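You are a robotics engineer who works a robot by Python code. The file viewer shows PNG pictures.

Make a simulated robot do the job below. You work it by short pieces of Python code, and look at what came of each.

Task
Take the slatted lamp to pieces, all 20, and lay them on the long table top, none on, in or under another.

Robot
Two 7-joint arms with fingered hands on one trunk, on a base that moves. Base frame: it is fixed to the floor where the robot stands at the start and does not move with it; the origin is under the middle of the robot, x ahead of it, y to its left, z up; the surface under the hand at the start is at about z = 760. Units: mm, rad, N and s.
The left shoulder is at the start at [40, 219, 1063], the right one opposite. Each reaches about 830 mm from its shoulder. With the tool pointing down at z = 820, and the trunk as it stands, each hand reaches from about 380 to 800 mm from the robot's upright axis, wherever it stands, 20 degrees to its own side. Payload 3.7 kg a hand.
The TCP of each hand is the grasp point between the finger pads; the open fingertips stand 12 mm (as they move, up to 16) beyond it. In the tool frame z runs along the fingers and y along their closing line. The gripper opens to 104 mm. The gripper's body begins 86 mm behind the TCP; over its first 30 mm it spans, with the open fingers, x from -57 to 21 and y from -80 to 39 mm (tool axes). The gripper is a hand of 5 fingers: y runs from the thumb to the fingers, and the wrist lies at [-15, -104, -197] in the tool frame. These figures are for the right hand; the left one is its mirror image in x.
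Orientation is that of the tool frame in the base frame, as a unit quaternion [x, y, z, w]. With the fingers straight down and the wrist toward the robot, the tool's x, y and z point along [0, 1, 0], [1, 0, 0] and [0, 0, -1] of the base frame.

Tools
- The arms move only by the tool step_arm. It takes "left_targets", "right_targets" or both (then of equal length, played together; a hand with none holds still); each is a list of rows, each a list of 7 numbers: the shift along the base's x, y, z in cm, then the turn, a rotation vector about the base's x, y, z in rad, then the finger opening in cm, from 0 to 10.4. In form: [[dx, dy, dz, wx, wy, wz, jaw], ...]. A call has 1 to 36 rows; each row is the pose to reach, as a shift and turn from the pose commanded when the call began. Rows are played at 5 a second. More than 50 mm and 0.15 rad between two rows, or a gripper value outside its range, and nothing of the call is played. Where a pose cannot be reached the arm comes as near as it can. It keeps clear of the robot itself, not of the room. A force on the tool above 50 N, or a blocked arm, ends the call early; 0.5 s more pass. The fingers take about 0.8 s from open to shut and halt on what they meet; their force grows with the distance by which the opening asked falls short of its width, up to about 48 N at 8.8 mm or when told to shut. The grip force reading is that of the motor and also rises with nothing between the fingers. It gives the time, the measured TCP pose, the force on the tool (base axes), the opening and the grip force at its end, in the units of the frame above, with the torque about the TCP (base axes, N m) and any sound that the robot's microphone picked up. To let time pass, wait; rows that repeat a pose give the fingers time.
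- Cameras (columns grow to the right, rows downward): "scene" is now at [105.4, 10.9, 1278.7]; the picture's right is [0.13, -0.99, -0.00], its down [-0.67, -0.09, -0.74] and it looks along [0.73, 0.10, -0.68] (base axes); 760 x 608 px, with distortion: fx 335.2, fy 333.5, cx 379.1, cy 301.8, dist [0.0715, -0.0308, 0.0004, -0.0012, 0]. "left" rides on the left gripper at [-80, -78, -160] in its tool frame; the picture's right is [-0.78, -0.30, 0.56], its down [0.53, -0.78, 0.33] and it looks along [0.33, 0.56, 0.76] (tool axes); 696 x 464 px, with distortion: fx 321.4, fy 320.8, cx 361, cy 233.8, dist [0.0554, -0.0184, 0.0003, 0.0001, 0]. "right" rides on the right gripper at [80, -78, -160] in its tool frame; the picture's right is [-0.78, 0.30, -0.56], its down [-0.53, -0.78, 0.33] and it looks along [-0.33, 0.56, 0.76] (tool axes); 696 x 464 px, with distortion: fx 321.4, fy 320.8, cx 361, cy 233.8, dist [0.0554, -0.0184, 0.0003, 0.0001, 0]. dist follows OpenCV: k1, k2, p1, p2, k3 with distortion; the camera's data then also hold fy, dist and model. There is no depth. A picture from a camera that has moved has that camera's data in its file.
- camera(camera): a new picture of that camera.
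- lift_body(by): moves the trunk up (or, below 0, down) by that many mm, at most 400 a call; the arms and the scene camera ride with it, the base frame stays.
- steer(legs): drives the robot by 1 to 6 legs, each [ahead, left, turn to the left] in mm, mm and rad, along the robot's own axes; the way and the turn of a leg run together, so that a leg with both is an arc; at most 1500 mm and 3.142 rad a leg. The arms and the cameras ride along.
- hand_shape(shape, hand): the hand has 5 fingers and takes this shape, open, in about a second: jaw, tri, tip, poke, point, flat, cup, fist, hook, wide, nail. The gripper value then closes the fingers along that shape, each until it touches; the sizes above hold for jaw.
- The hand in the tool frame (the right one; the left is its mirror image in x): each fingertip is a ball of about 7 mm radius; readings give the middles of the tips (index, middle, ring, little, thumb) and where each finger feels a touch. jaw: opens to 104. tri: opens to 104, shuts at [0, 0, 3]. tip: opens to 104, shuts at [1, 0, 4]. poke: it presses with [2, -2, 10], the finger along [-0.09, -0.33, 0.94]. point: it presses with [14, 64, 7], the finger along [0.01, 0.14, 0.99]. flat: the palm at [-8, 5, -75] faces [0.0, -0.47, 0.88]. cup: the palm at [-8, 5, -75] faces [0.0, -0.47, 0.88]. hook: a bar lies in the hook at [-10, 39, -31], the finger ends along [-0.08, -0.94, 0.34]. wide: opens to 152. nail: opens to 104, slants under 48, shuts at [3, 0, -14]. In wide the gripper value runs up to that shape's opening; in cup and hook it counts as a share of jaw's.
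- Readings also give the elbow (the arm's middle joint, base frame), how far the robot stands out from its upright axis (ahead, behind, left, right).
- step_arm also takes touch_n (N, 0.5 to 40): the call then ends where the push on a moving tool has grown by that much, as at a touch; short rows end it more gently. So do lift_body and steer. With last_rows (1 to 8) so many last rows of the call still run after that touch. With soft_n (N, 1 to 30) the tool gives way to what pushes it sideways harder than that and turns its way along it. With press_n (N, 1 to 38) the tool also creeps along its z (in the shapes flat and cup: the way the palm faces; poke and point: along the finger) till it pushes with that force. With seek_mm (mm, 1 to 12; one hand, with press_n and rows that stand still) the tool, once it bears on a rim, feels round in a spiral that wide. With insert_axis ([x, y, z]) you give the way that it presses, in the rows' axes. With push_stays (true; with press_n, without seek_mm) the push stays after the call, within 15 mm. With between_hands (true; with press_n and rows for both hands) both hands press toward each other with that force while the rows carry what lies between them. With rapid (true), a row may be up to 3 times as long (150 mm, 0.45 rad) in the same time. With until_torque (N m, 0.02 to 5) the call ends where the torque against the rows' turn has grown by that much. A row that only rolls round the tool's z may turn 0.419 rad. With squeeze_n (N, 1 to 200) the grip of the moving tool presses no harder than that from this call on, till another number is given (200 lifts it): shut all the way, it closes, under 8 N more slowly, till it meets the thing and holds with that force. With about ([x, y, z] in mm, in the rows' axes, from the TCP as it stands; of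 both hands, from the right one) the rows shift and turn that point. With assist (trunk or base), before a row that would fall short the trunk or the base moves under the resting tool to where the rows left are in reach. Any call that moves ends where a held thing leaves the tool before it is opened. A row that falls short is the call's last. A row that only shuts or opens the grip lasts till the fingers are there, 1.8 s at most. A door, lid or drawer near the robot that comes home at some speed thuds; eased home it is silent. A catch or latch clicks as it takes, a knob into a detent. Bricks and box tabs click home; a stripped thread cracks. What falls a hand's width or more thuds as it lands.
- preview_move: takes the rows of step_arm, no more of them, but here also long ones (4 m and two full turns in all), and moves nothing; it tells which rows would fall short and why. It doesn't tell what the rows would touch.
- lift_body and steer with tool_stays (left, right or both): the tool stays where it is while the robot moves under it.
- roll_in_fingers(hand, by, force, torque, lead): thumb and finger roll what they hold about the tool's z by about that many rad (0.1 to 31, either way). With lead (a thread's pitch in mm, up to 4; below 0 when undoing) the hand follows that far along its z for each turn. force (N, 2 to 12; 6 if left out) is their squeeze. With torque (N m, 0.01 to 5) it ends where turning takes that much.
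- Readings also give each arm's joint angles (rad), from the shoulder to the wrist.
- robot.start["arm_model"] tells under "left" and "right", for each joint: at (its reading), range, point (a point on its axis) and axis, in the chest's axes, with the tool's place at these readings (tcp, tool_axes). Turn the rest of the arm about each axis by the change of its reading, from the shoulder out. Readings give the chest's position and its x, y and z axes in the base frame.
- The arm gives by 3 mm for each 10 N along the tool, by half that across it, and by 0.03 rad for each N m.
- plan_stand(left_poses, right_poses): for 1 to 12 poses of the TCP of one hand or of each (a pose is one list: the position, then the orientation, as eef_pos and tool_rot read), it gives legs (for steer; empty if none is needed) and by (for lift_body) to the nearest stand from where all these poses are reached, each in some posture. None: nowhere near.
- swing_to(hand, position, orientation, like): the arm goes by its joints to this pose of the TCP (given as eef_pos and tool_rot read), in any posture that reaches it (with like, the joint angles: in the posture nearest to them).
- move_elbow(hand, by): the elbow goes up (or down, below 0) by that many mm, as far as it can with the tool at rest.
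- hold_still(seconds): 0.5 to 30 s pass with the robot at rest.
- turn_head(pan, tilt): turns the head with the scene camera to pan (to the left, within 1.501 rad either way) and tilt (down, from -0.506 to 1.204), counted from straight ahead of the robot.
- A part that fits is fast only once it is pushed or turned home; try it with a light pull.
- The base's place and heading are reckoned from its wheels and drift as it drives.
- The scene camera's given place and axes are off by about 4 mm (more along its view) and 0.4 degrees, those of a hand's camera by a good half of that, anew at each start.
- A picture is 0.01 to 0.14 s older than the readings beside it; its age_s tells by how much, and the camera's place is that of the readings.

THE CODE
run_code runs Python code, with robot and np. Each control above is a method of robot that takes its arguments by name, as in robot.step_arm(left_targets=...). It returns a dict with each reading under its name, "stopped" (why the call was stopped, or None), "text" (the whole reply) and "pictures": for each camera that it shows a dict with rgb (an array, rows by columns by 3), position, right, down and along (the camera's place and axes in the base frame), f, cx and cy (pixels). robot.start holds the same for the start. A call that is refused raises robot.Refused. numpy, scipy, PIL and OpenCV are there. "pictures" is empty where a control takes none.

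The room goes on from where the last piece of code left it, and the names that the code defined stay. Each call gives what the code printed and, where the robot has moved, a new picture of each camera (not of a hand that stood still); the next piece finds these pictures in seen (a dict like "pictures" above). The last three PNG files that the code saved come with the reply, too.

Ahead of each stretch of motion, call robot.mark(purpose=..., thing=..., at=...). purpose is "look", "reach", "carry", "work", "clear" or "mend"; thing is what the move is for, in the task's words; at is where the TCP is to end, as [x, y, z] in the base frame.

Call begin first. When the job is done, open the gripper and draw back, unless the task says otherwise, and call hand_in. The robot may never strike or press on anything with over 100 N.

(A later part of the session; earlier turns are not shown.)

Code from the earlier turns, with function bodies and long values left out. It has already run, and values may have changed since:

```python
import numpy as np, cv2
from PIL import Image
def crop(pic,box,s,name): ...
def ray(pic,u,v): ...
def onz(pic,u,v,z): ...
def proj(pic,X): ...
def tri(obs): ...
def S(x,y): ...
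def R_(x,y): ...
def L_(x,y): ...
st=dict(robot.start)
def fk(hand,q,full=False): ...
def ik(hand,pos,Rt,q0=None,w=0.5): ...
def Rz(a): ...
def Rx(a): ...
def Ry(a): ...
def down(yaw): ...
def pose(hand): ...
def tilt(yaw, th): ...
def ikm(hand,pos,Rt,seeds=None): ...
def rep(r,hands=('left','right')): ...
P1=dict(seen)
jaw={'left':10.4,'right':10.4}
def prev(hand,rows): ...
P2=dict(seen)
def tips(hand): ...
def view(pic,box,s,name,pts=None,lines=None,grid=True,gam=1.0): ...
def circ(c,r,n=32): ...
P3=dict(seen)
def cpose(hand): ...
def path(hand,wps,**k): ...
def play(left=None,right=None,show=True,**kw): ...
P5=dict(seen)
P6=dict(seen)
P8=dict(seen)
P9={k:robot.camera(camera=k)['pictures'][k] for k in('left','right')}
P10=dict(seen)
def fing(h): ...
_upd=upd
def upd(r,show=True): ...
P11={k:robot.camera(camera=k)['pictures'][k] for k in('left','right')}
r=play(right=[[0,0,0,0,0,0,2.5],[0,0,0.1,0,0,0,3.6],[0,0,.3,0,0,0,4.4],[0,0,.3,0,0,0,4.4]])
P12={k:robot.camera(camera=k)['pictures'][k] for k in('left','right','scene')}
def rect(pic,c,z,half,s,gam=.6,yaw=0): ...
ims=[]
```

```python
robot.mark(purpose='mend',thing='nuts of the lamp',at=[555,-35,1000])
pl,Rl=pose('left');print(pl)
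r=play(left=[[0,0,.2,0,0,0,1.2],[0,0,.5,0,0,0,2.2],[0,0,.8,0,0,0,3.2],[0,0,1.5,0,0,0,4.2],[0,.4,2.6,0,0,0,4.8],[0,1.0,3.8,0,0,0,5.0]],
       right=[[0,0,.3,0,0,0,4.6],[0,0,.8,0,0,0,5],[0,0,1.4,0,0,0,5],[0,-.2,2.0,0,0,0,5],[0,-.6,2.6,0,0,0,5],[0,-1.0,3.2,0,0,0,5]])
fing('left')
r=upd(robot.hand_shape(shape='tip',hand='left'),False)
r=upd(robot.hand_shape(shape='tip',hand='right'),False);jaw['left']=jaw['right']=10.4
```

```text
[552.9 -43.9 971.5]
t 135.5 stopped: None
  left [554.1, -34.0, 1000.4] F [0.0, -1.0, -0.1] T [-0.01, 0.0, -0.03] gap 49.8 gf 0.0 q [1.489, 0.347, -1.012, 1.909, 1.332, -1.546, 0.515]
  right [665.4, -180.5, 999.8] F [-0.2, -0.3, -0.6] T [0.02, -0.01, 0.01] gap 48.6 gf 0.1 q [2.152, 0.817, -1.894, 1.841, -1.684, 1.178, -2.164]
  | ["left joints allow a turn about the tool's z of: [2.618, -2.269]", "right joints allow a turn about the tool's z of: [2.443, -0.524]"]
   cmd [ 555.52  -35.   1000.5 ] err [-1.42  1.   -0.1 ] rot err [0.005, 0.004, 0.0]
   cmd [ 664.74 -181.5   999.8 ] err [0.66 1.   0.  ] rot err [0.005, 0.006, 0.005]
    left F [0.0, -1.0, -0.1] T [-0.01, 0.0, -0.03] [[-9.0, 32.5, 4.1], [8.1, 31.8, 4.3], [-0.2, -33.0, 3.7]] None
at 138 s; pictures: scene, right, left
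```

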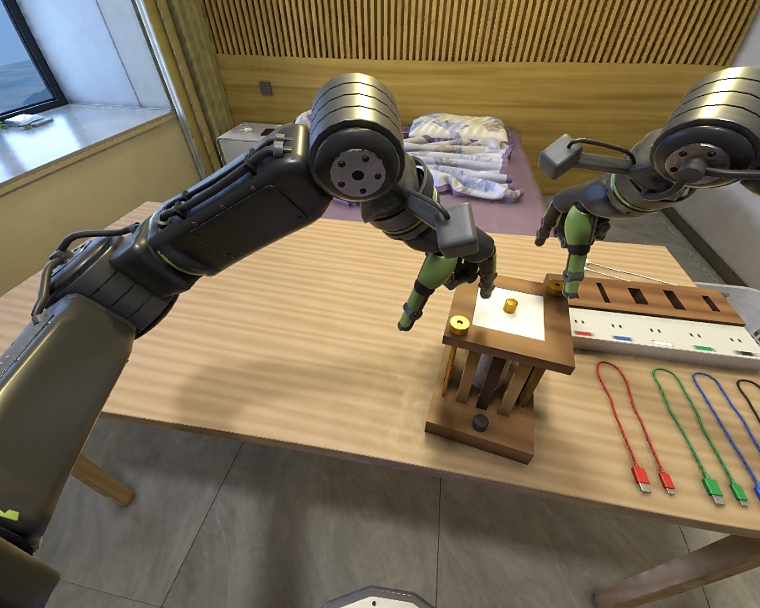

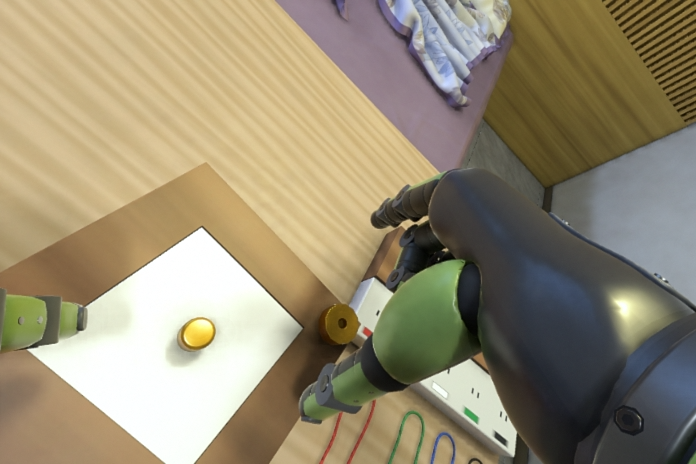

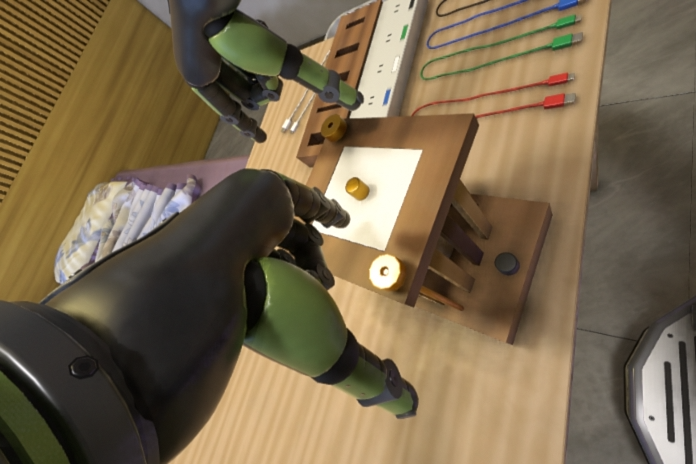

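```python
P13=dict(seen)
a=rect(P13['right'],onz(P13['right'],342,323,966),966,25,10);b=rect(P13['left'],onz(P13['left'],384.5,271.5,966),966,25,10)
Image.fromarray(np.hstack([a,b])).save('a.png')
print(onz(P13['right'],342-1.5,323,966.5),onz(P13['scene'],556,284,966))
print(onz(P13['left'],384.5+4,271.5+1,966),onz(P13['scene'],459.5,322,966))
view(P13['scene'],(410,250,590,470),5,'b.png',gam=.8)
for yaw in(-40,-25,-10,5,20,35):
    q,e,mg=ikm('right',np.array([654,-188,963.]),tilt(yaw,-65));print('R',yaw,q,round(e,1),round(mg,2),fk('right',q,True)[2][3])
for yaw in(-50,-35,-20,-5,10,25):
    q,e,mg=ikm('left',np.array([556,-50,963.]),tilt(yaw,65));print('L',yaw,q,round(e,1),round(mg,2),fk('left',q,True)[2][3])
```

```text
[ 658.22 -195.1   966.5 ] [ 658.38 -193.57  966.  ]
[563.73 -55.6  966.  ] [561.65 -52.77 966.  ]
R -40 [ 0.42  0.81 -0.29  2.33 -2.72  1.19 -1.22] 0.1 0.14 [ 291.52 -443.63  869.5 ]
R -25 [ 0.42  0.98 -0.28  2.19 -2.31  0.86 -1.48] 0.0 0.32 [ 274.66 -479.03  908.38]
R -10 [ 1.46  1.32 -1.55  2.   -1.57  0.27 -1.91] 0.0 0.51 [ 280.14 -521.14 1054.97]
R 5 [ 0.6   0.91 -0.3   1.77 -1.4   0.98 -2.48] 0.0 0.52 [ 312.   -464.88  911.99]
R 20 [ 0.72  0.68 -0.18  1.5  -1.36  1.39 -2.73] 0.0 0.27 [ 362.27 -414.81  891.95]
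R 35 [ 0.91  0.6  -0.29  1.21 -1.26  1.63 -2.96] 0.1 0.05 [ 404.13 -392.83  918.97]
L -50 [ 0.94  0.37 -0.72  1.59  1.86 -1.26  0.44] 0.0 0.75 [432.94 322.42 902.46]
L -35 [ 0.85  0.47 -0.7   1.84  1.63 -1.05  0.74] 0.0 0.67 [407.65 353.29 888.45]
L -20 [ 0.77  0.53 -0.7   2.07  1.25 -0.95  1.14] 0.0 0.45 [387.12 368.41 875.94]
L -5 [ 0.64  0.43 -0.63  2.25  0.79 -1.11  1.47] 0.0 0.26 [368.32 341.88 840.86]
L 10 [ 0.6   0.34 -0.71  2.38  0.37 -1.32  1.75] 0.1 0.13 [364.84 313.69 825.02]
L 25 [ 0.53  0.14 -0.81  2.43 -0.06 -1.57  1.82] 0.1 0.09 [352.83 251.18 801.06]
at 138 s; pictures: a.png, b.png
```

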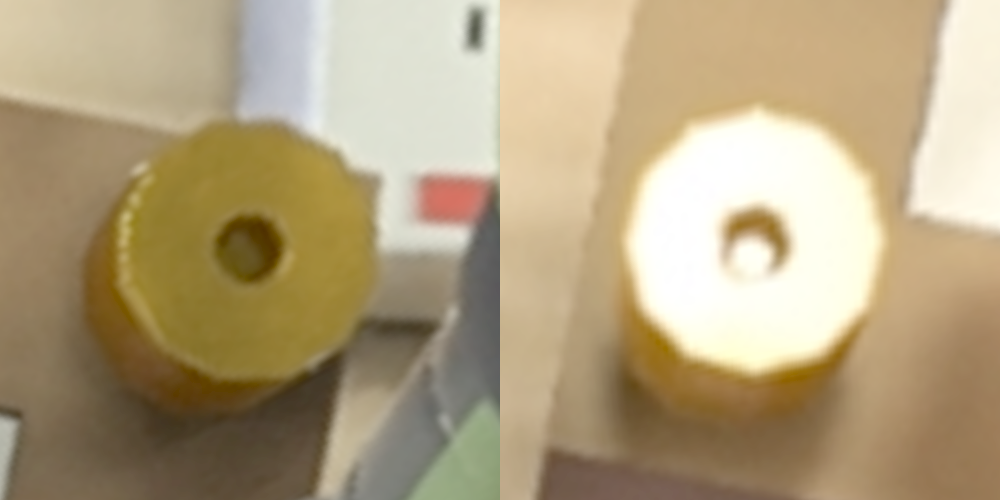

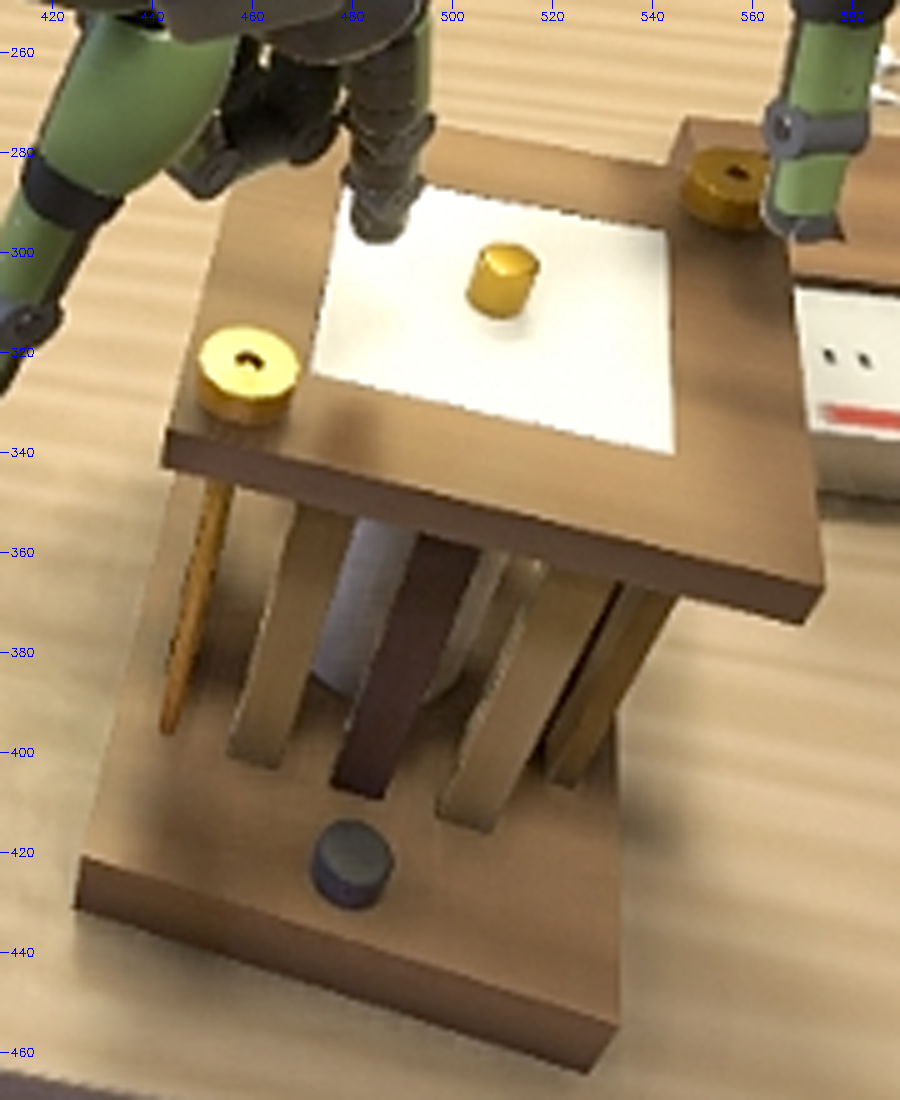

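```python
n1=np.array([562.5,-54.]);n2=np.array([658.3,-194.5])
def gp(n,Rt,zc,d=2.5): return np.array([n[0],n[1],zc])-Rt@np.array([0,0,d])
RL=tilt(-35,70);RR=tilt(-25,-70)
rl=path('left',[(gp(n1,RL,998),tilt(-45,45),7),(gp(n1,RL,982),RL,4.6)],w=.11)
rr=path('right',[(gp(n2,RR,998),tilt(-15,-45),7),(gp(n2,RR,982),RR,4.6)],w=.11)
print(robot.preview_move(left_targets=rl+[rl[-1]]*max(0,len(rr)-len(rl)),right_targets=rr+[rr[-1]]*max(0,len(rl)-len(rr)))['text'])
robot.mark(purpose='reach',thing='both nuts of the lamp',at=list(gp(n2,RR,982)))
r=play(left=rl,right=rr)
print(r['left_elbow'],r['right_elbow'])
```

```text
every row is in reach
left fingertips at the last pose, as now bent (base frame): [[609.0, -87.0, 983.0], [586.0, -11.0, 992.0], [591.0, 1.0, 979.0], [596.0, 10.0, 971.0], [513.0, -20.0, 983.0]]
right fingertips at the last pose, as now bent (base frame): [[710.0, -219.0, 983.0], [633.0, -238.0, 990.0], [625.0, -248.0, 978.0], [620.0, -257.0, 970.0], [604.0, -170.0, 982.0]]
t 143.2 stopped: None
  left [561.8, -52.8, 985.5] F [0.8, 0.1, -0.2] T [-0.02, 0.01, 0.02] gap 44.2 gf 0.0 q [0.859, 0.449, -0.668, 1.806, 1.688, -1.044, 0.745]
  right [657.3, -196.3, 983.0] F [-0.3, 0.0, -0.2] T [0.0, 0.01, -0.03] gap 43.9 gf 0.1 q [1.555, 1.361, -1.667, 2.18, -2.716, 0.403, -0.644]
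  | ["left joints allow a turn about the tool's z of: [2.094, -2.618]", "right joints allow a turn about the tool's z of: [5.585, 0.0]"]
   cmd [563.85 -52.08 982.86] err [-2.05 -0.72  2.64] rot err [-0.001, 0.003, 0.001]
   cmd [ 657.31 -196.63  982.86] err [-0.01  0.33  0.14] rot err [0.003, -0.002, 0.001]
[409.6, 348.2, 889.8] [268.1, -524.9, 1066.7]
at 143 s; pictures: scene, right, left
```

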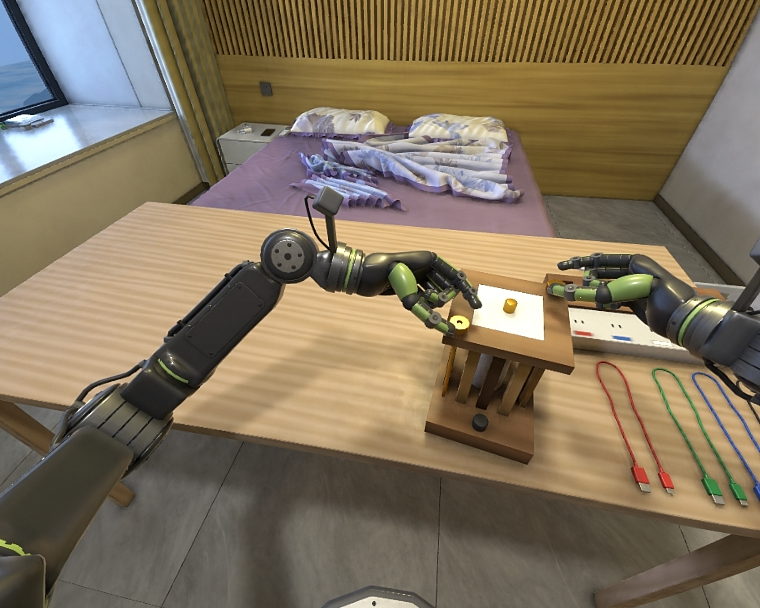

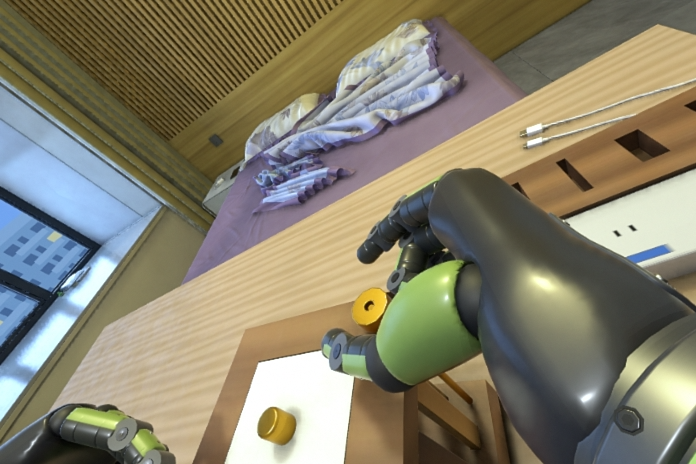

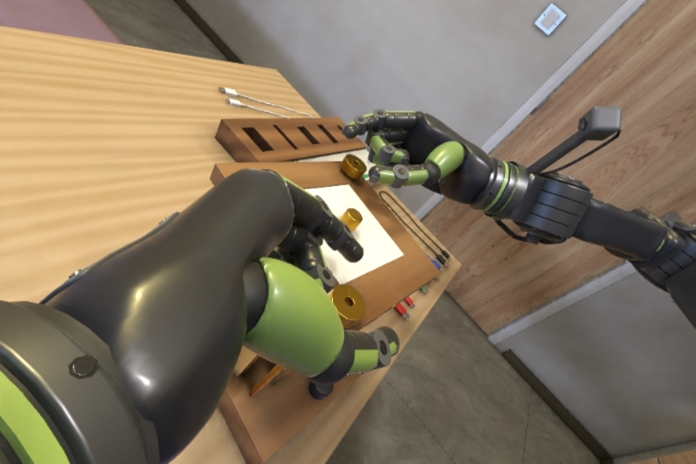

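```python
P14=dict(seen)
view(P14['right'],(330,270,410,345),8,'a.png',gam=.7)
view(P14['left'],(310,265,390,340),8,'b.png',gam=.7)
print(tri([(P14['right'],369.5,307),(P13['right'],342,323)]),tri([(P14['right'],369.5,307),(P13['right'],342,323),(P13['scene'],557,284)]))
print(tri([(P14['left'],349,302),(P13['left'],384.5,271.5)]),tri([(P14['left'],349,302),(P13['left'],384.5,271.5),(P13['scene'],459.5,321.5)]))
```

```text
(array([ 657.54, -195.3 ,  966.85]), [1.1, 1.1]) (array([ 657.8 , -195.06,  966.54]), [1.1, 1.2, 0.4])
(array([565.5 , -55.15, 966.95]), [1.1, 1.1]) (array([565.11, -54.58, 965.91]), [0.5, 2.2, 2.3])
at 143 s; pictures: a.png, b.png
```

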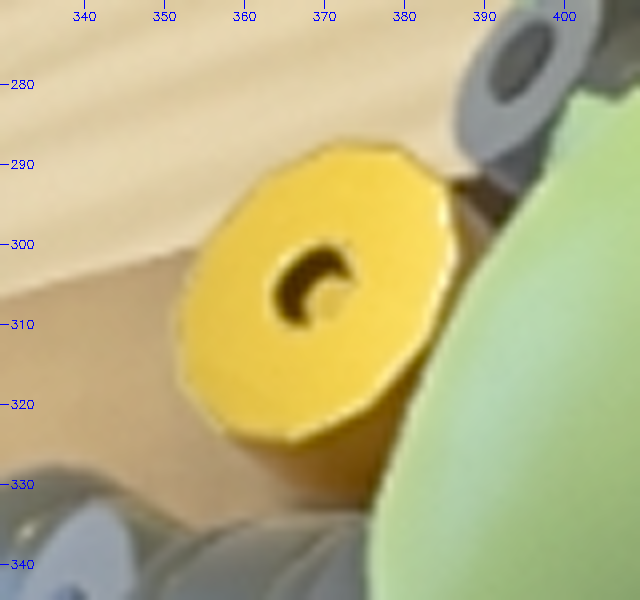

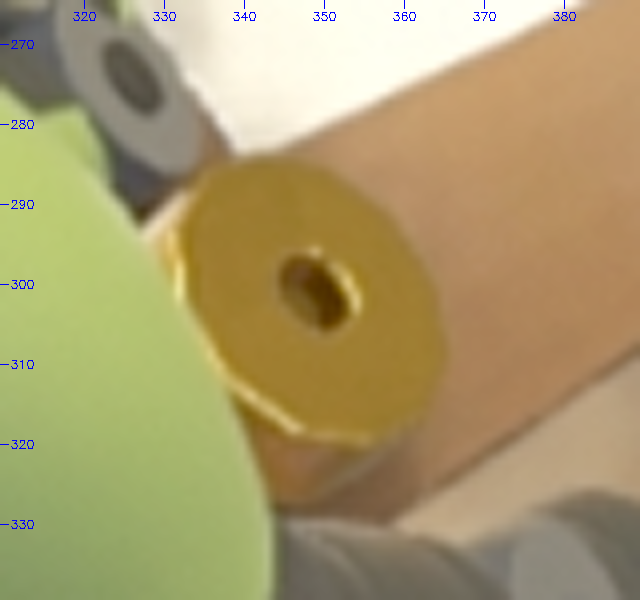

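```python
print(onz(P14['left'],349.5+4,301+1,966),onz(P14['right'],369-1.5,305.5,966.5))
n1=np.array([563.5,-54.8]);n2=np.array([657.8,-194.8])
RL=tilt(-20,70)
robot.mark(purpose='reach',thing='both nuts of the lamp',at=list(gp(n2,RR,961.5)))
rl=path('left',[(gp(n1,RL,974),RL,4.3),(gp(n1,RL,961),RL,4.0)],v=6,rnd=3,w=.07)
rr=path('right',[(gp(n2,RR,961.5),RR,4.0)],v=4,rnd=3)
r=play(left=rl,right=rr,touch_n=4)
fing('left');fing('right')
```

```text
[562.73 -57.84 966.  ] [ 658.2  -193.69  966.5 ]
t 145.3 stopped: None
  left [562.7, -52.3, 962.0] F [0.6, 0.2, 1.4] T [-0.03, -0.03, 0.0] gap 40.9 gf 0.0 q [0.761, 0.545, -0.721, 2.028, 1.316, -0.846, 1.107]
  right [657.0, -197.8, 962.6] F [-0.7, 0.1, 0.2] T [-0.02, 0.01, 0.03] gap 38.3 gf 0.0 q [1.396, 1.358, -1.56, 2.168, -2.808, 0.387, -0.6]
  | ["left joints allow a turn about the tool's z of: [3.491, -2.793]", "right joints allow a turn about the tool's z of: [5.585, 0.0]"]
   cmd [564.3  -52.59 961.86] err [-1.6   0.29  0.14] rot err [0.003, 0.001, -0.003]
   cmd [ 656.81 -196.93  962.36] err [ 0.19 -0.87  0.24] rot err [0.004, -0.001, 0.002]
    left F [0.6, 0.2, 1.4] T [-0.03, -0.03, 0.0] [[-0.1, 28.2, 4.3], [8.9, -4.3, -46.8], [-1.5, -29.6, 2.8]] [[5.1, 28.3, 11.4], None, None, None, None]
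    right F [-0.7, 0.1, 0.2] T [-0.02, 0.01, 0.03] [[-0.2, 26.6, 3.7], [-9.1, -4.3, -46.9], [0.8, -27.9, 3.5]] [None, None, None, None, [-5.8, -30.3, 12.2]]
at 145 s; pictures: scene, right, left
```

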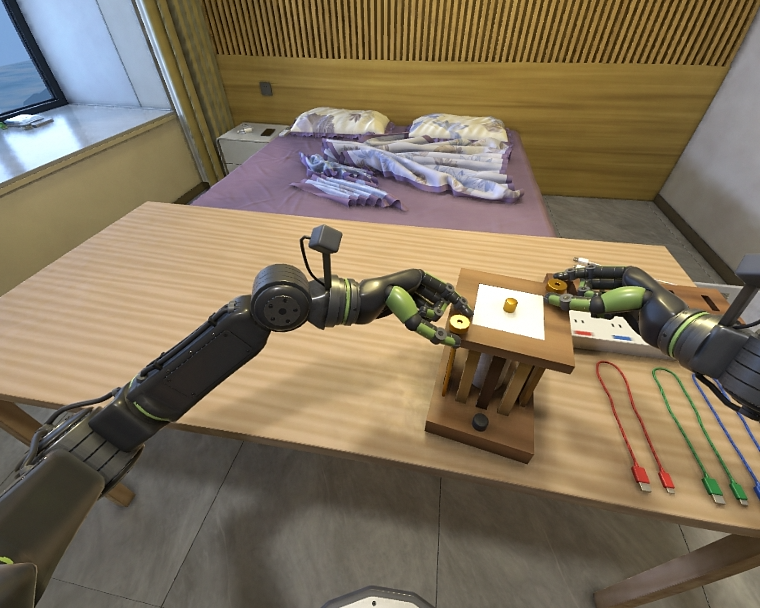

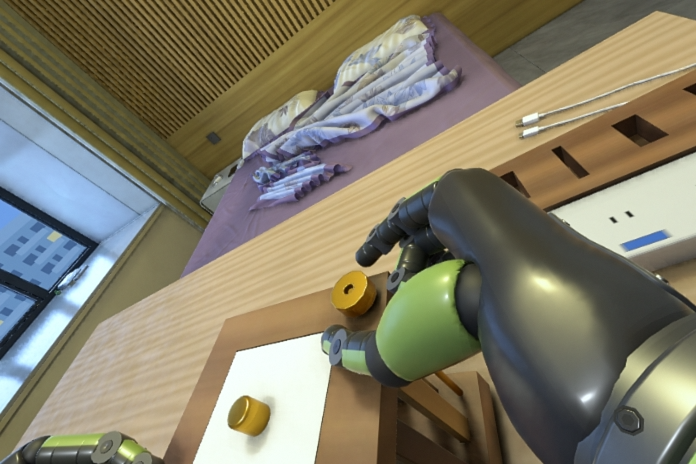

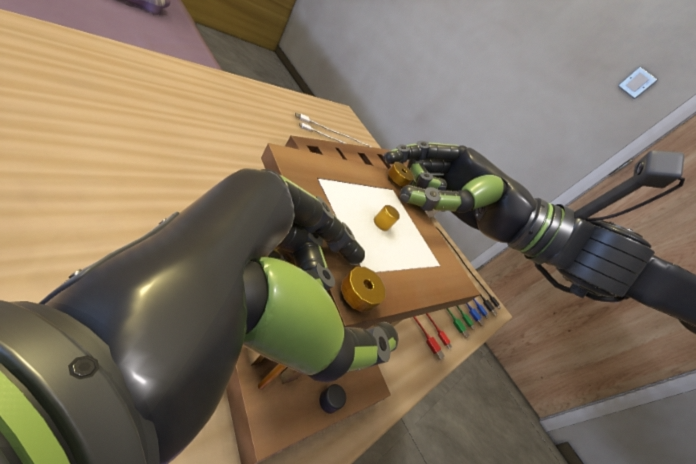

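```python
P15=dict(seen)
def tool(h,X): p,Rt=pose(h); return (np.array(X)-p)@Rt
for h,uv in(('right',(349.5-1.5,290.5)),('left',(369+4,284.5+1))):
    X=onz(P15[h],*uv,965.7);print(h,X,tool(h,[X[0],X[1],961]))
r=play(left=[[0,-.15,0.02,0,0,0,3.2],[0,-.2,0.02,0,0,0,0.],[0,-.2,0.02,0,0,0,0.]],right=[[.03,.15,0,0,0,0,3.2],[.05,.2,0,0,0,0,0.],[.05,.2,0,0,0,0,0.]],squeeze_n=10)
fing('left');fing('right')
```

```text
right [ 657.91 -195.22  965.7 ] [-0.59 -0.26  3.1 ]
left [564.01 -58.8  965.7 ] [-1.02  3.47  5.65]
t 146.8 stopped: None
  left [562.9, -55.2, 964.1] F [-0.1, 1.3, 0.9] T [0.01, -0.03, 0.01] gap 21.5 gf 10.0 q [0.764, 0.538, -0.724, 2.026, 1.307, -0.848, 1.114]
  right [657.4, -194.1, 961.5] F [0.2, -1.7, 1.5] T [0.0, -0.01, 0.0] gap 23.5 gf 8.1 q [1.393, 1.351, -1.557, 2.169, -2.815, 0.396, -0.595]
  | ["left joints allow a turn about the tool's z of: [3.491, -2.793]", "right joints allow a turn about the tool's z of: [5.585, 0.0]"]
   cmd [564.3  -54.59 962.06] err [-1.4  -0.61  2.04] rot err [0.003, 0.001, -0.003]
   cmd [ 657.31 -194.93  962.36] err [ 0.09  0.83 -0.86] rot err [0.004, -0.006, -0.001]
    left F [-0.1, 1.3, 0.9] T [0.01, -0.03, 0.01] [[-1.0, 16.5, 3.9], [8.4, -4.2, -53.8], [0.4, -17.8, 1.7]] [[-0.1, 12.7, 4.1], None, None, None, [-0.6, -12.2, 2.9]]
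    right F [0.2, -1.7, 1.5] T [0.0, -0.01, 0.0] [[-0.5, 17.3, 3.2], [-9.4, -3.1, -57.4], [0.1, -16.3, 2.3]] [[-0.6, 12.5, 3.4], None, None, None, [0.0, -13.1, 1.8]]
at 147 s; pictures: scene, right, left
```

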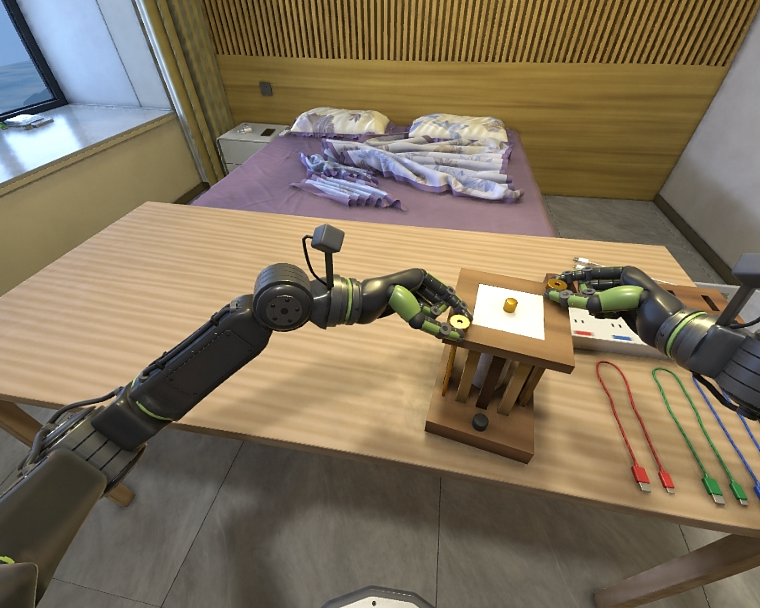

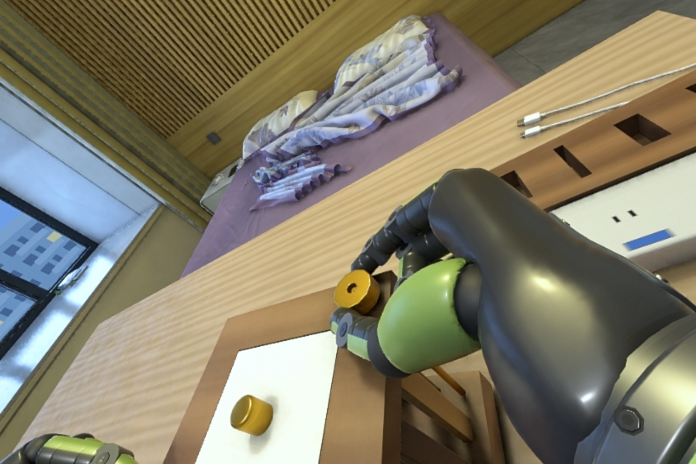

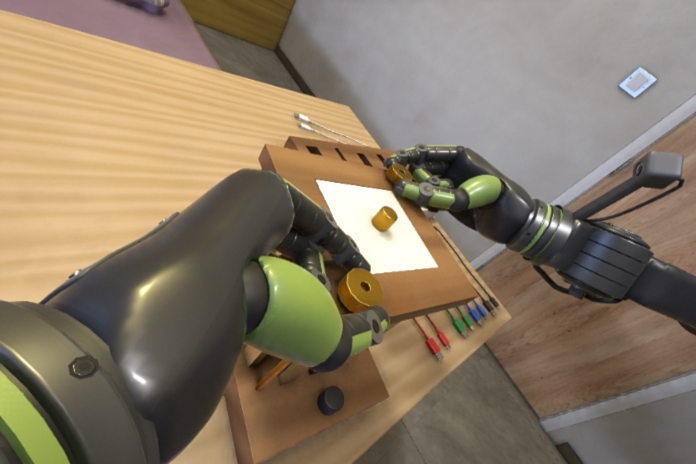

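```python
def turn_rows(hand,axis_xy,deg,j,w=.05,dz=0):
    p,Rt=cpose(hand);n=max(2,int(np.ceil(abs(np.radians(deg))/w)));rows=[]
    a=np.array([axis_xy[0],axis_xy[1],p[2]])
    for i in range(1,n+1):
        t=deg*i/n;q=a+Rz(t)@(p-a)+[0,0,dz*i/n]
        rows.append([*((q-p)/10),0,0,np.radians(t),j])
    return [[float(x) for x in r] for r in rows]
robot.mark(purpose='work',thing='far nut of the lamp',at=[657.5,-194.5,962])
r=play(right=[[0,0,0,0,0,0,0.]]*2,squeeze_n=28,show=False);fing('right');fing('left');print(r['left_finger_force'],r['right_finger_force'])
p,Rt=cpose('right');ax2=(p+Rt@[0,0,2.5])[:2]
r=play(right=turn_rows('right',ax2,10,0.,w=.04));fing('right');fing('left')
```

```text
cmd [ 657.31 -194.93  962.36] err [-0.31  4.73  0.14] rot err [0.004, -0.007, 0.008]
    right F [1.6, 5.3, 1.6] T [0.0, 0.01, 0.07] [[0.6, 15.4, 3.9], [-8.4, -2.2, -59.5], [1.3, -13.6, 2.4]] [[0.6, 13.3, -0.4], None, None, None, [-0.5, -10.4, 0.6]]
    left F [-0.3, -0.7, 0.1] T [0.01, 0.03, -0.03] [[-1.0, 16.5, 3.9], [8.2, -3.2, -58.0], [0.3, -17.0, 2.9]] [[-0.9, 11.9, 3.0], None, None, None, [-0.3, -12.5, 3.2]]
9.9 28.0
t 149.0 stopped: None
  right [656.9, -190.3, 962.3] F [1.9, 7.0, 0.6] T [-0.01, -0.08, -0.07] gap 17.8 gf 28.1 q [1.721, 1.33, -1.915, 2.042, -2.361, 0.108, -1.042]
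  | ["right joints allow a turn about the tool's z of: [6.109, -2.618]"]
   cmd [ 657.69 -195.07  962.36] err [-0.79  4.77 -0.06] rot err [0.0, -0.002, 0.006]
    right F [1.9, 7.0, 0.6] T [-0.01, -0.08, -0.07] [[0.9, 14.0, 2.3], [-7.8, -1.4, -59.1], [1.3, -13.6, 2.4]] [[-0.2, 10.8, 2.1], None, None, None, [-0.2, -10.3, -0.8]]
    left F [1.4, -2.7, -0.2] T [-0.01, 0.01, 0.01] [[0.2, 17.4, 3.8], [8.2, -3.2, -58.0], [0.6, -15.8, 2.0]] [[-1.4, 13.1, 3.0], None, None, None, [0.8, -11.4, 2.4]]
at 149 s; pictures: scene, right
```

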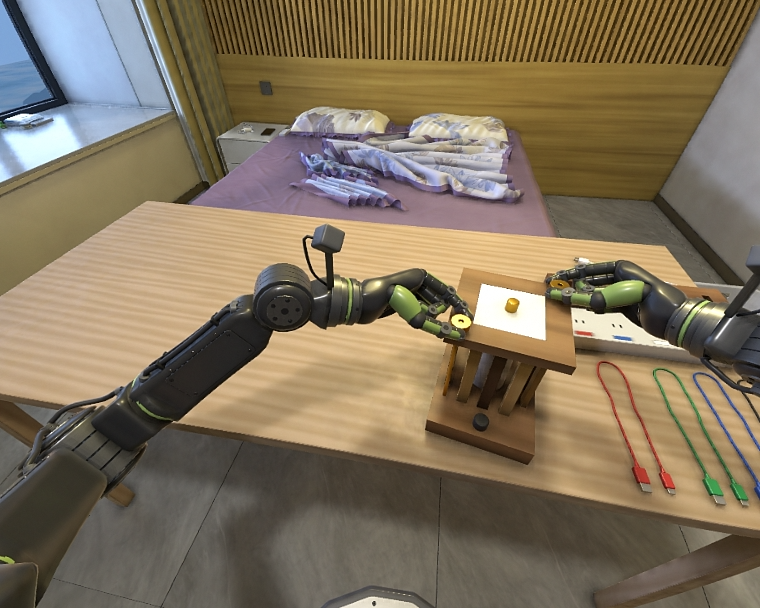

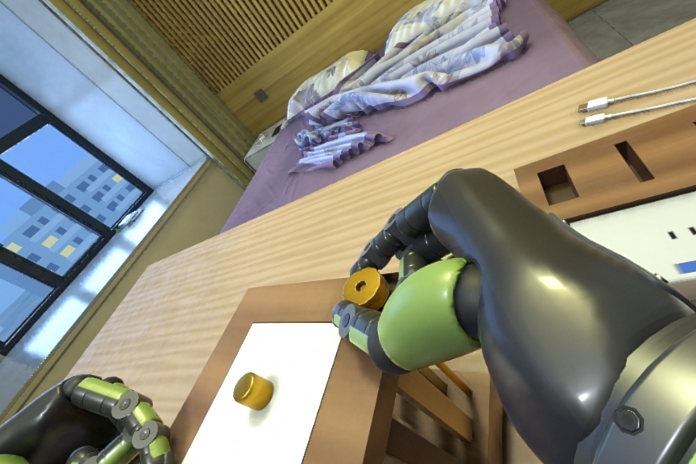

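```python
P16=dict(seen)
X=onz(P16['right'],361.5-1.5,285.5,965.7);print(X,tool('right',[X[0],X[1],961]))
ax2=np.array([657.8,-195.0])
p,Rt=cpose('right')
rows=turn_rows('right',ax2,12,0.,w=.04)
for i,rw in enumerate(rows): rw[1]+=.35*min(1,(i+1)/2)
r=play(right=rows);fing('right');fing('left')
```

```text
[ 659.1  -196.65  965.7 ] [-3.14  3.73 -4.8 ]
t 150.7 stopped: None
  right [655.8, -187.5, 963.3] F [-2.9, 6.9, 2.8] T [-0.24, -0.09, -0.21] gap 7.5 gf 28.3 q [2.215, 1.14, -2.55, 1.878, -2.478, -0.29, -0.834]
  | ["right joints allow a turn about the tool's z of: [0.0, -2.443]"]
   cmd [ 657.71 -191.59  962.36] err [-1.91  4.09  0.94] rot err [-0.005, -0.003, 0.002]
    right F [-2.9, 6.9, 2.8] T [-0.24, -0.09, -0.21] [[2.9, 0.0, -0.2], [-9.1, -2.5, -59.1], [3.1, -5.1, 1.5]] [[1.6, 4.6, -7.0], None, [-26.8, 12.5, -31.4], None, [2.0, -7.1, -7.7]]
    left F [5.8, -4.0, 0.1] T [-0.02, 0.0, 0.04] [[-0.6, 17.7, 3.3], [7.9, -2.0, -58.7], [-1.4, -10.2, 1.3]] [[-1.0, 16.9, 3.7], None, None, None, [-1.1, -7.5, 1.6]]
at 151 s; pictures: scene, right
```

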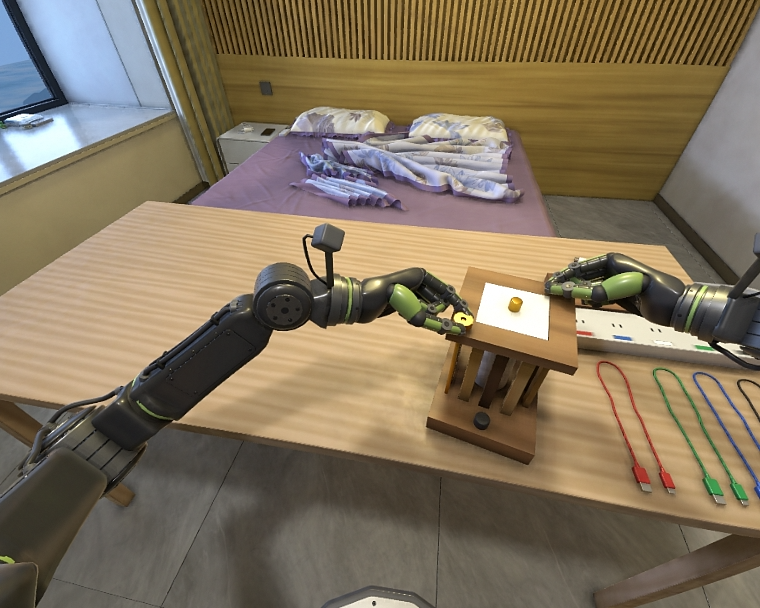

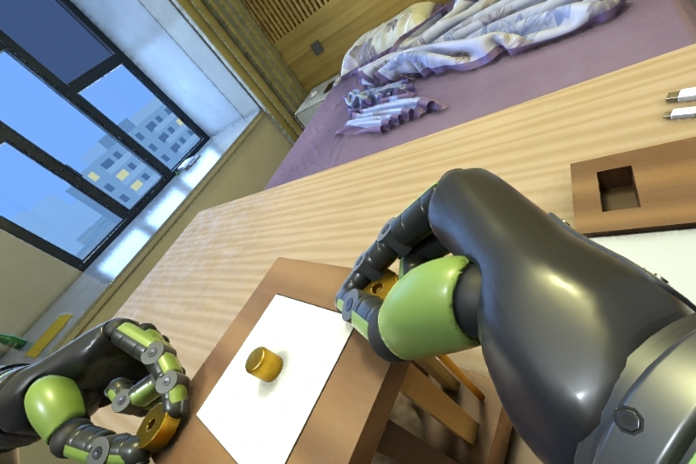

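```python
robot.mark(purpose='mend',thing='nuts of the lamp',at=list(gp(n2,RR,963)))
rr=path('right',[(cpose('right')[0]+[0,-2,1],None,3.6),(gp(n2+[1,-3],tilt(-20,-70),963),tilt(-20,-70),4.4)],v=2,w=.08,rnd=0)
rl=[[0,0,0,0,0,0,2.6],[0,0,0,0,0,0,3.2],[0,0,0,0,0,0,4.0]]
r=play(left=rl,right=rr);fing('right');fing('left')
view(P16['right'],(315,235,415,345),9,'a.png',gam=.55)
```

```text
t 154.3 stopped: None
  left [566.0, -55.6, 963.2] F [-0.9, 0.2, 0.4] T [-0.01, -0.04, -0.02] gap 38.2 gf 0.0 q [0.77, 0.534, -0.724, 2.016, 1.309, -0.848, 1.11]
  right [658.5, -198.7, 962.4] F [0.6, 0.6, 0.6] T [0.0, 0.02, -0.02] gap 43.1 gf 0.0 q [1.55, 1.361, -1.714, 2.101, -2.618, 0.243, -0.784]
  | ["left joints allow a turn about the tool's z of: [3.316, -2.793]", "right joints allow a turn about the tool's z of: [5.76, -0.175]"]
   cmd [564.3  -54.59 962.06] err [ 1.7  -1.01  1.14] rot err [0.0, 0.002, 0.002]
   cmd [ 658.   -200.01  963.86] err [ 0.5   1.31 -1.46] rot err [0.002, 0.001, -0.004]
    right F [0.6, 0.6, 0.6] T [0.0, 0.02, -0.02] [[0.3, 29.3, 3.3], [-7.9, -3.2, -46.9], [-0.3, -30.1, 2.5]] None
    left F [-0.9, 0.2, 0.4] T [-0.01, -0.04, -0.02] [[-0.4, 27.5, 4.5], [7.4, -3.4, -46.5], [-0.5, -27.7, 3.1]] None
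at 154 s; pictures: scene, right, left, a.png
```

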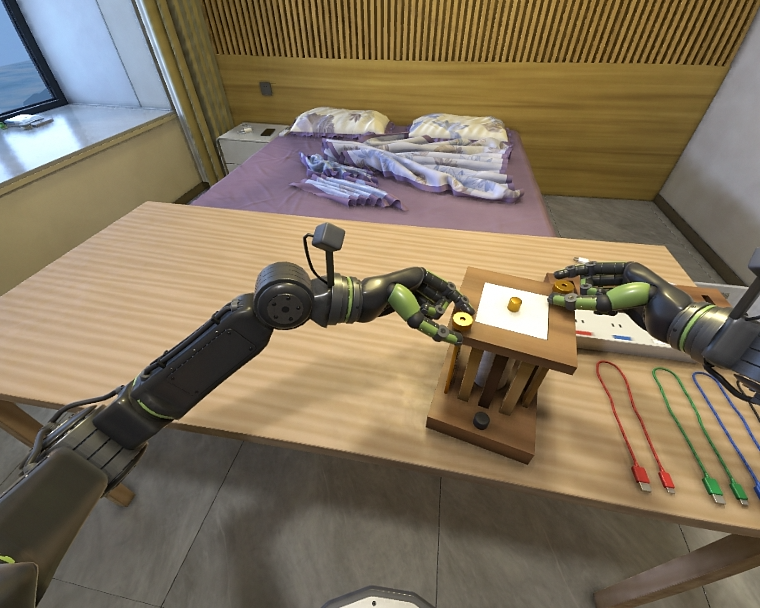

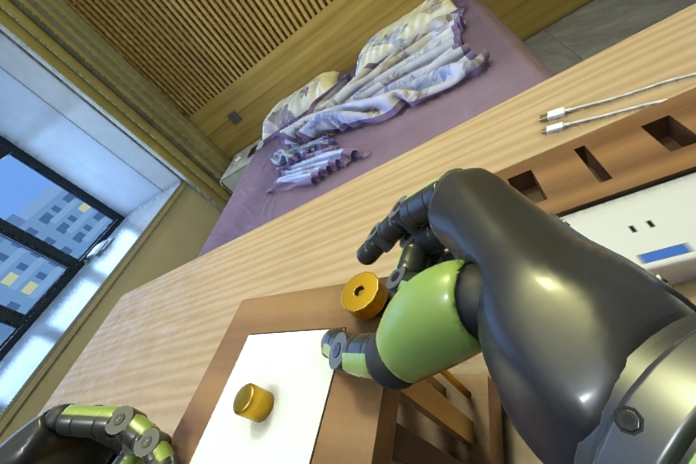

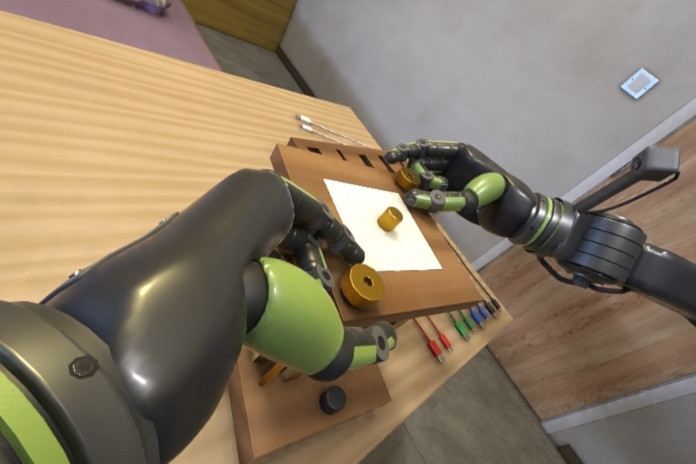

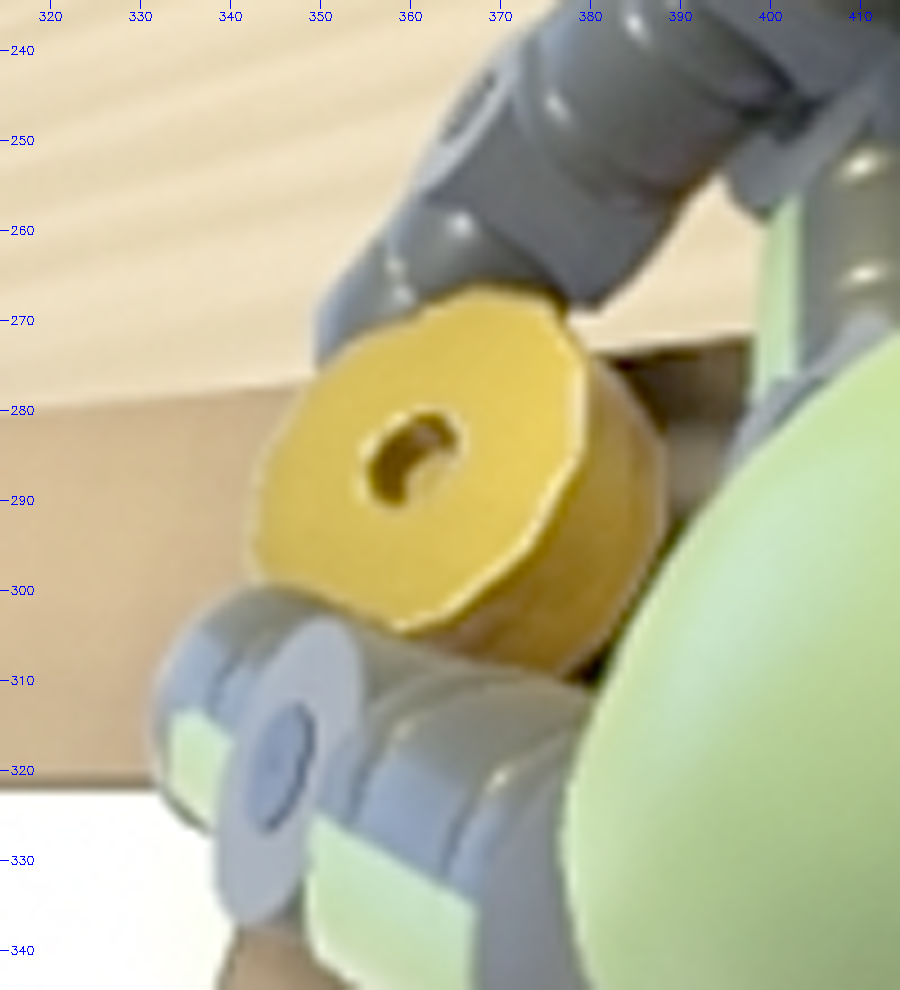

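```python
P17=dict(seen)
ims=[]
for pp,h,uv in((P14,'right',(369,305.5)),(P15,'right',(349.5,290.5)),(P17,'right',(359.5,292)),(P14,'left',(349.5,301)),(P15,'left',(369,284.5)),(P17,'left',(368,282))):
    X=onz(pp[h],*uv,965.7);print(X);ims.append(rect(pp[h],X,965.7,20,10))
Image.fromarray(np.vstack([np.hstack(ims[:3]),np.hstack(ims[3:])])).save('a.png')
view(P17['scene'],(420,250,600,470),5,'b.png',gam=.8)
```

```text
[ 658.39 -194.32  965.7 ]
[ 657.38 -196.28  965.7 ]
[ 655.45 -203.53  965.7 ]
[564.97 -56.14 965.7 ]
[565.55 -56.29 965.7 ]
[571.41 -61.82 965.7 ]
at 154 s; pictures: a.png, b.png
```

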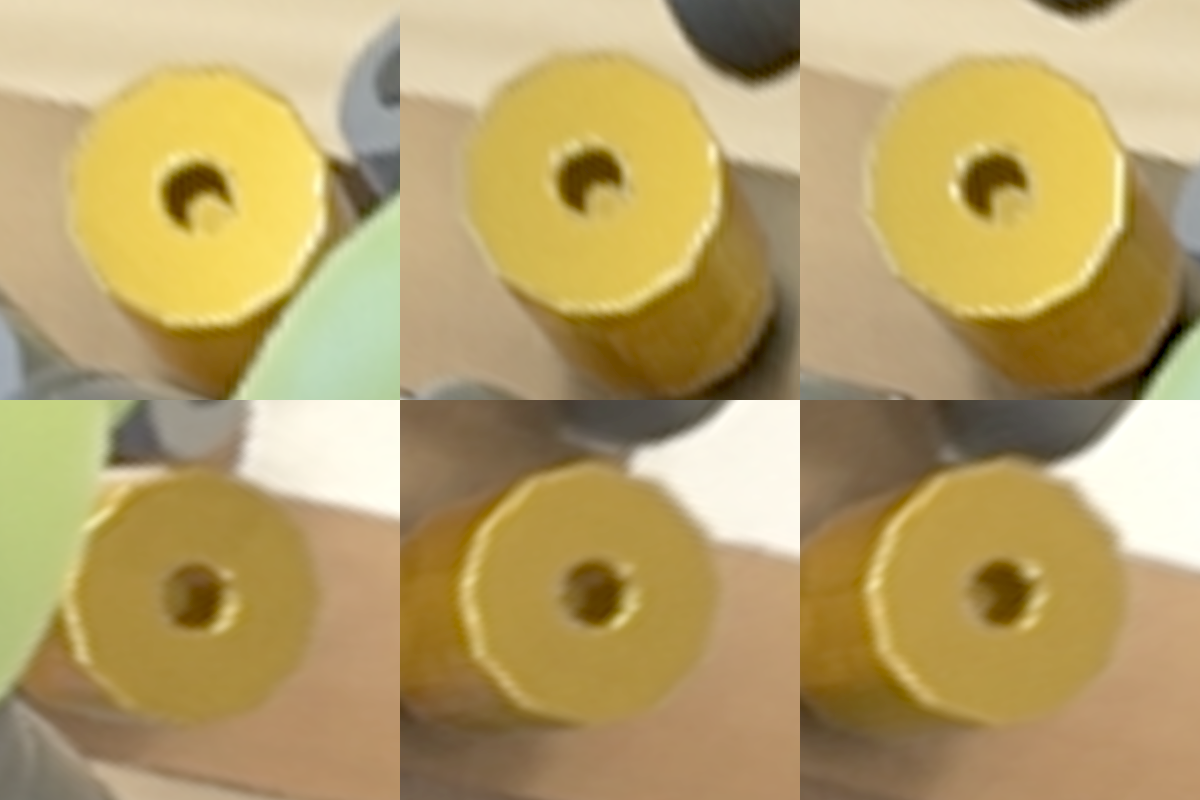

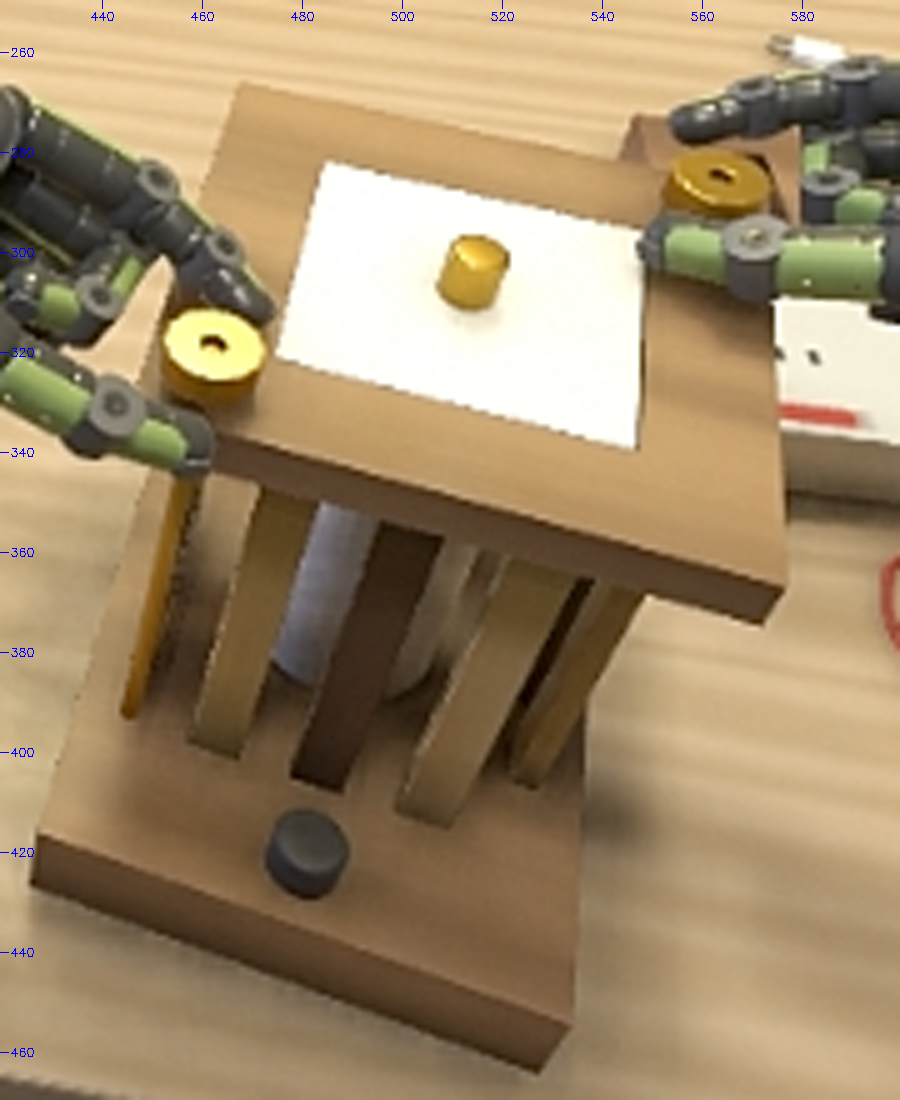

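```python
print(onz(P17['scene'],462,318.3,965.7),onz(P17['scene'],563.5,284.5,965.7))
n1=np.array([568.9,-63.8]);n2=np.array([655.8,-202.7])
RL=tilt(-35,70);RR=tilt(-20,-70)
robot.mark(purpose='reach',thing='both nuts of the lamp',at=list(gp(n1,RL,960.5,3.5)))
rl=path('left',[(gp(n1,RL,960.8,3.5),RL,3.8)],v=3,w=.07)
rr=path('right',[(gp(n2,RR,961.3,3.5),RR,3.8)],v=1.2)
r=play(left=rl,right=rr);fing('left');fing('right')
r=play(left=[[0,0,0,0,0,0,0.]]*2,right=[[0,0,0,0,0,0,0.]]*2,squeeze_n=8);fing('left');fing('right')
Q={k:robot.camera(camera=k)['pictures'][k] for k in('left','right')}
def nutview(Q,names=('left','right'),z=965.7,fn='a.png'):
    ims=[]
    for h in names:
        p,Rt=pose(h);c=p+Rt@[0,0,3];im=rect(Q[h],c,z,25,10).copy()
        cv2.drawMarker(im,(250,250),(255,0,0),cv2.MARKER_CROSS,16,1)
        for t in tips(h)[[0,4]]: cv2.circle(im,(int(250-(t[1]-c[1])*10),int(250-(t[0]-c[0])*10)),4,(0,255,0),-1)
        ims.append(im);print(h,'centre of view',c)
    Image.fromarray(np.hstack(ims)).save(fn)
nutview(Q)
```

```text
[567.52 -56.34 965.7 ] [ 656.99 -203.57  965.7 ]
t 156.7 stopped: None
  left [570.0, -61.6, 962.1] F [-0.1, -0.6, -0.1] T [0.01, 0.04, 0.0] gap 37.3 gf 0.1 q [0.852, 0.438, -0.714, 1.758, 1.7, -1.004, 0.681]
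  right [655.2, -204.8, 962.3] F [-0.7, 0.5, 1.1] T [0.04, 0.01, 0.02] gap 39.7 gf 0.1 q [1.555, 1.381, -1.726, 2.105, -2.602, 0.223, -0.805]
  | ["left joints allow a turn about the tool's z of: [1.92, -2.443]", "right joints allow a turn about the tool's z of: [5.76, 0.0]"]
   cmd [570.79 -61.11 962.  ] err [-0.79 -0.49  0.1 ] rot err [-0.002, 0.002, -0.0]
   cmd [ 654.68 -205.79  962.5 ] err [ 0.52  0.99 -0.2 ] rot err [0.005, -0.0, 0.001]
    left F [-0.1, -0.6, -0.1] T [0.01, 0.04, 0.0] [[0.1, 25.6, 4.4], [9.5, -3.0, -47.3], [-0.2, -26.3, 2.5]] None
    right F [-0.7, 0.5, 1.1] T [0.04, 0.01, 0.02] [[-0.1, 26.0, 3.9], [-8.0, -4.2, -47.6], [0.7, -27.5, 2.8]] [None, None, None, None, [-4.8, -29.0, 11.6]]
t 158.6 stopped: None
  left [569.8, -62.8, 962.5] F [-2.1, -2.8, 0.9] T [0.04, 0.0, -0.03] gap 15.0 gf 7.7 q [0.85, 0.438, -0.714, 1.759, 1.702, -1.005, 0.681]
  right [655.3, -204.9, 961.8] F [2.4, 1.6, 0.3] T [0.03, -0.01, 0.0] gap 20.5 gf 8.5 q [1.553, 1.381, -1.724, 2.105, -2.606, 0.225, -0.803]
  | ["left joints allow a turn about the tool's z of: [1.92, -2.443]", "right joints allow a turn about the tool's z of: [5.76, 0.0]"]
   cmd [570.79 -61.11 962.  ] err [-0.99 -1.69  0.5 ] rot err [-0.003, 0.002, -0.002]
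   cmd [ 654.68 -205.79  962.5 ] err [ 0.62  0.89 -0.7 ] rot err [0.0, -0.0, 0.0]
    left F [-2.1, -2.8, 0.9] T [0.04, 0.0, -0.03] [[-0.4, 12.0, 3.2], [8.7, -2.8, -53.1], [0.2, -20.6, 3.0]] [[-0.2, 10.4, 0.0], None, None, None, [0.1, -14.0, 1.9]]
    right F [2.4, 1.6, 0.3] T [0.03, -0.01, 0.0] [[0.3, 18.4, 3.9], [-8.2, -2.3, -52.8], [0.8, -17.8, 2.9]] [[-0.3, 13.3, 3.2], None, None, None, [0.2, -14.7, 2.6]]
left centre of view [568.18 -65.11 961.48]
right centre of view [ 656.26 -202.25  960.77]
at 159 s; pictures: scene, right, left, a.png
```

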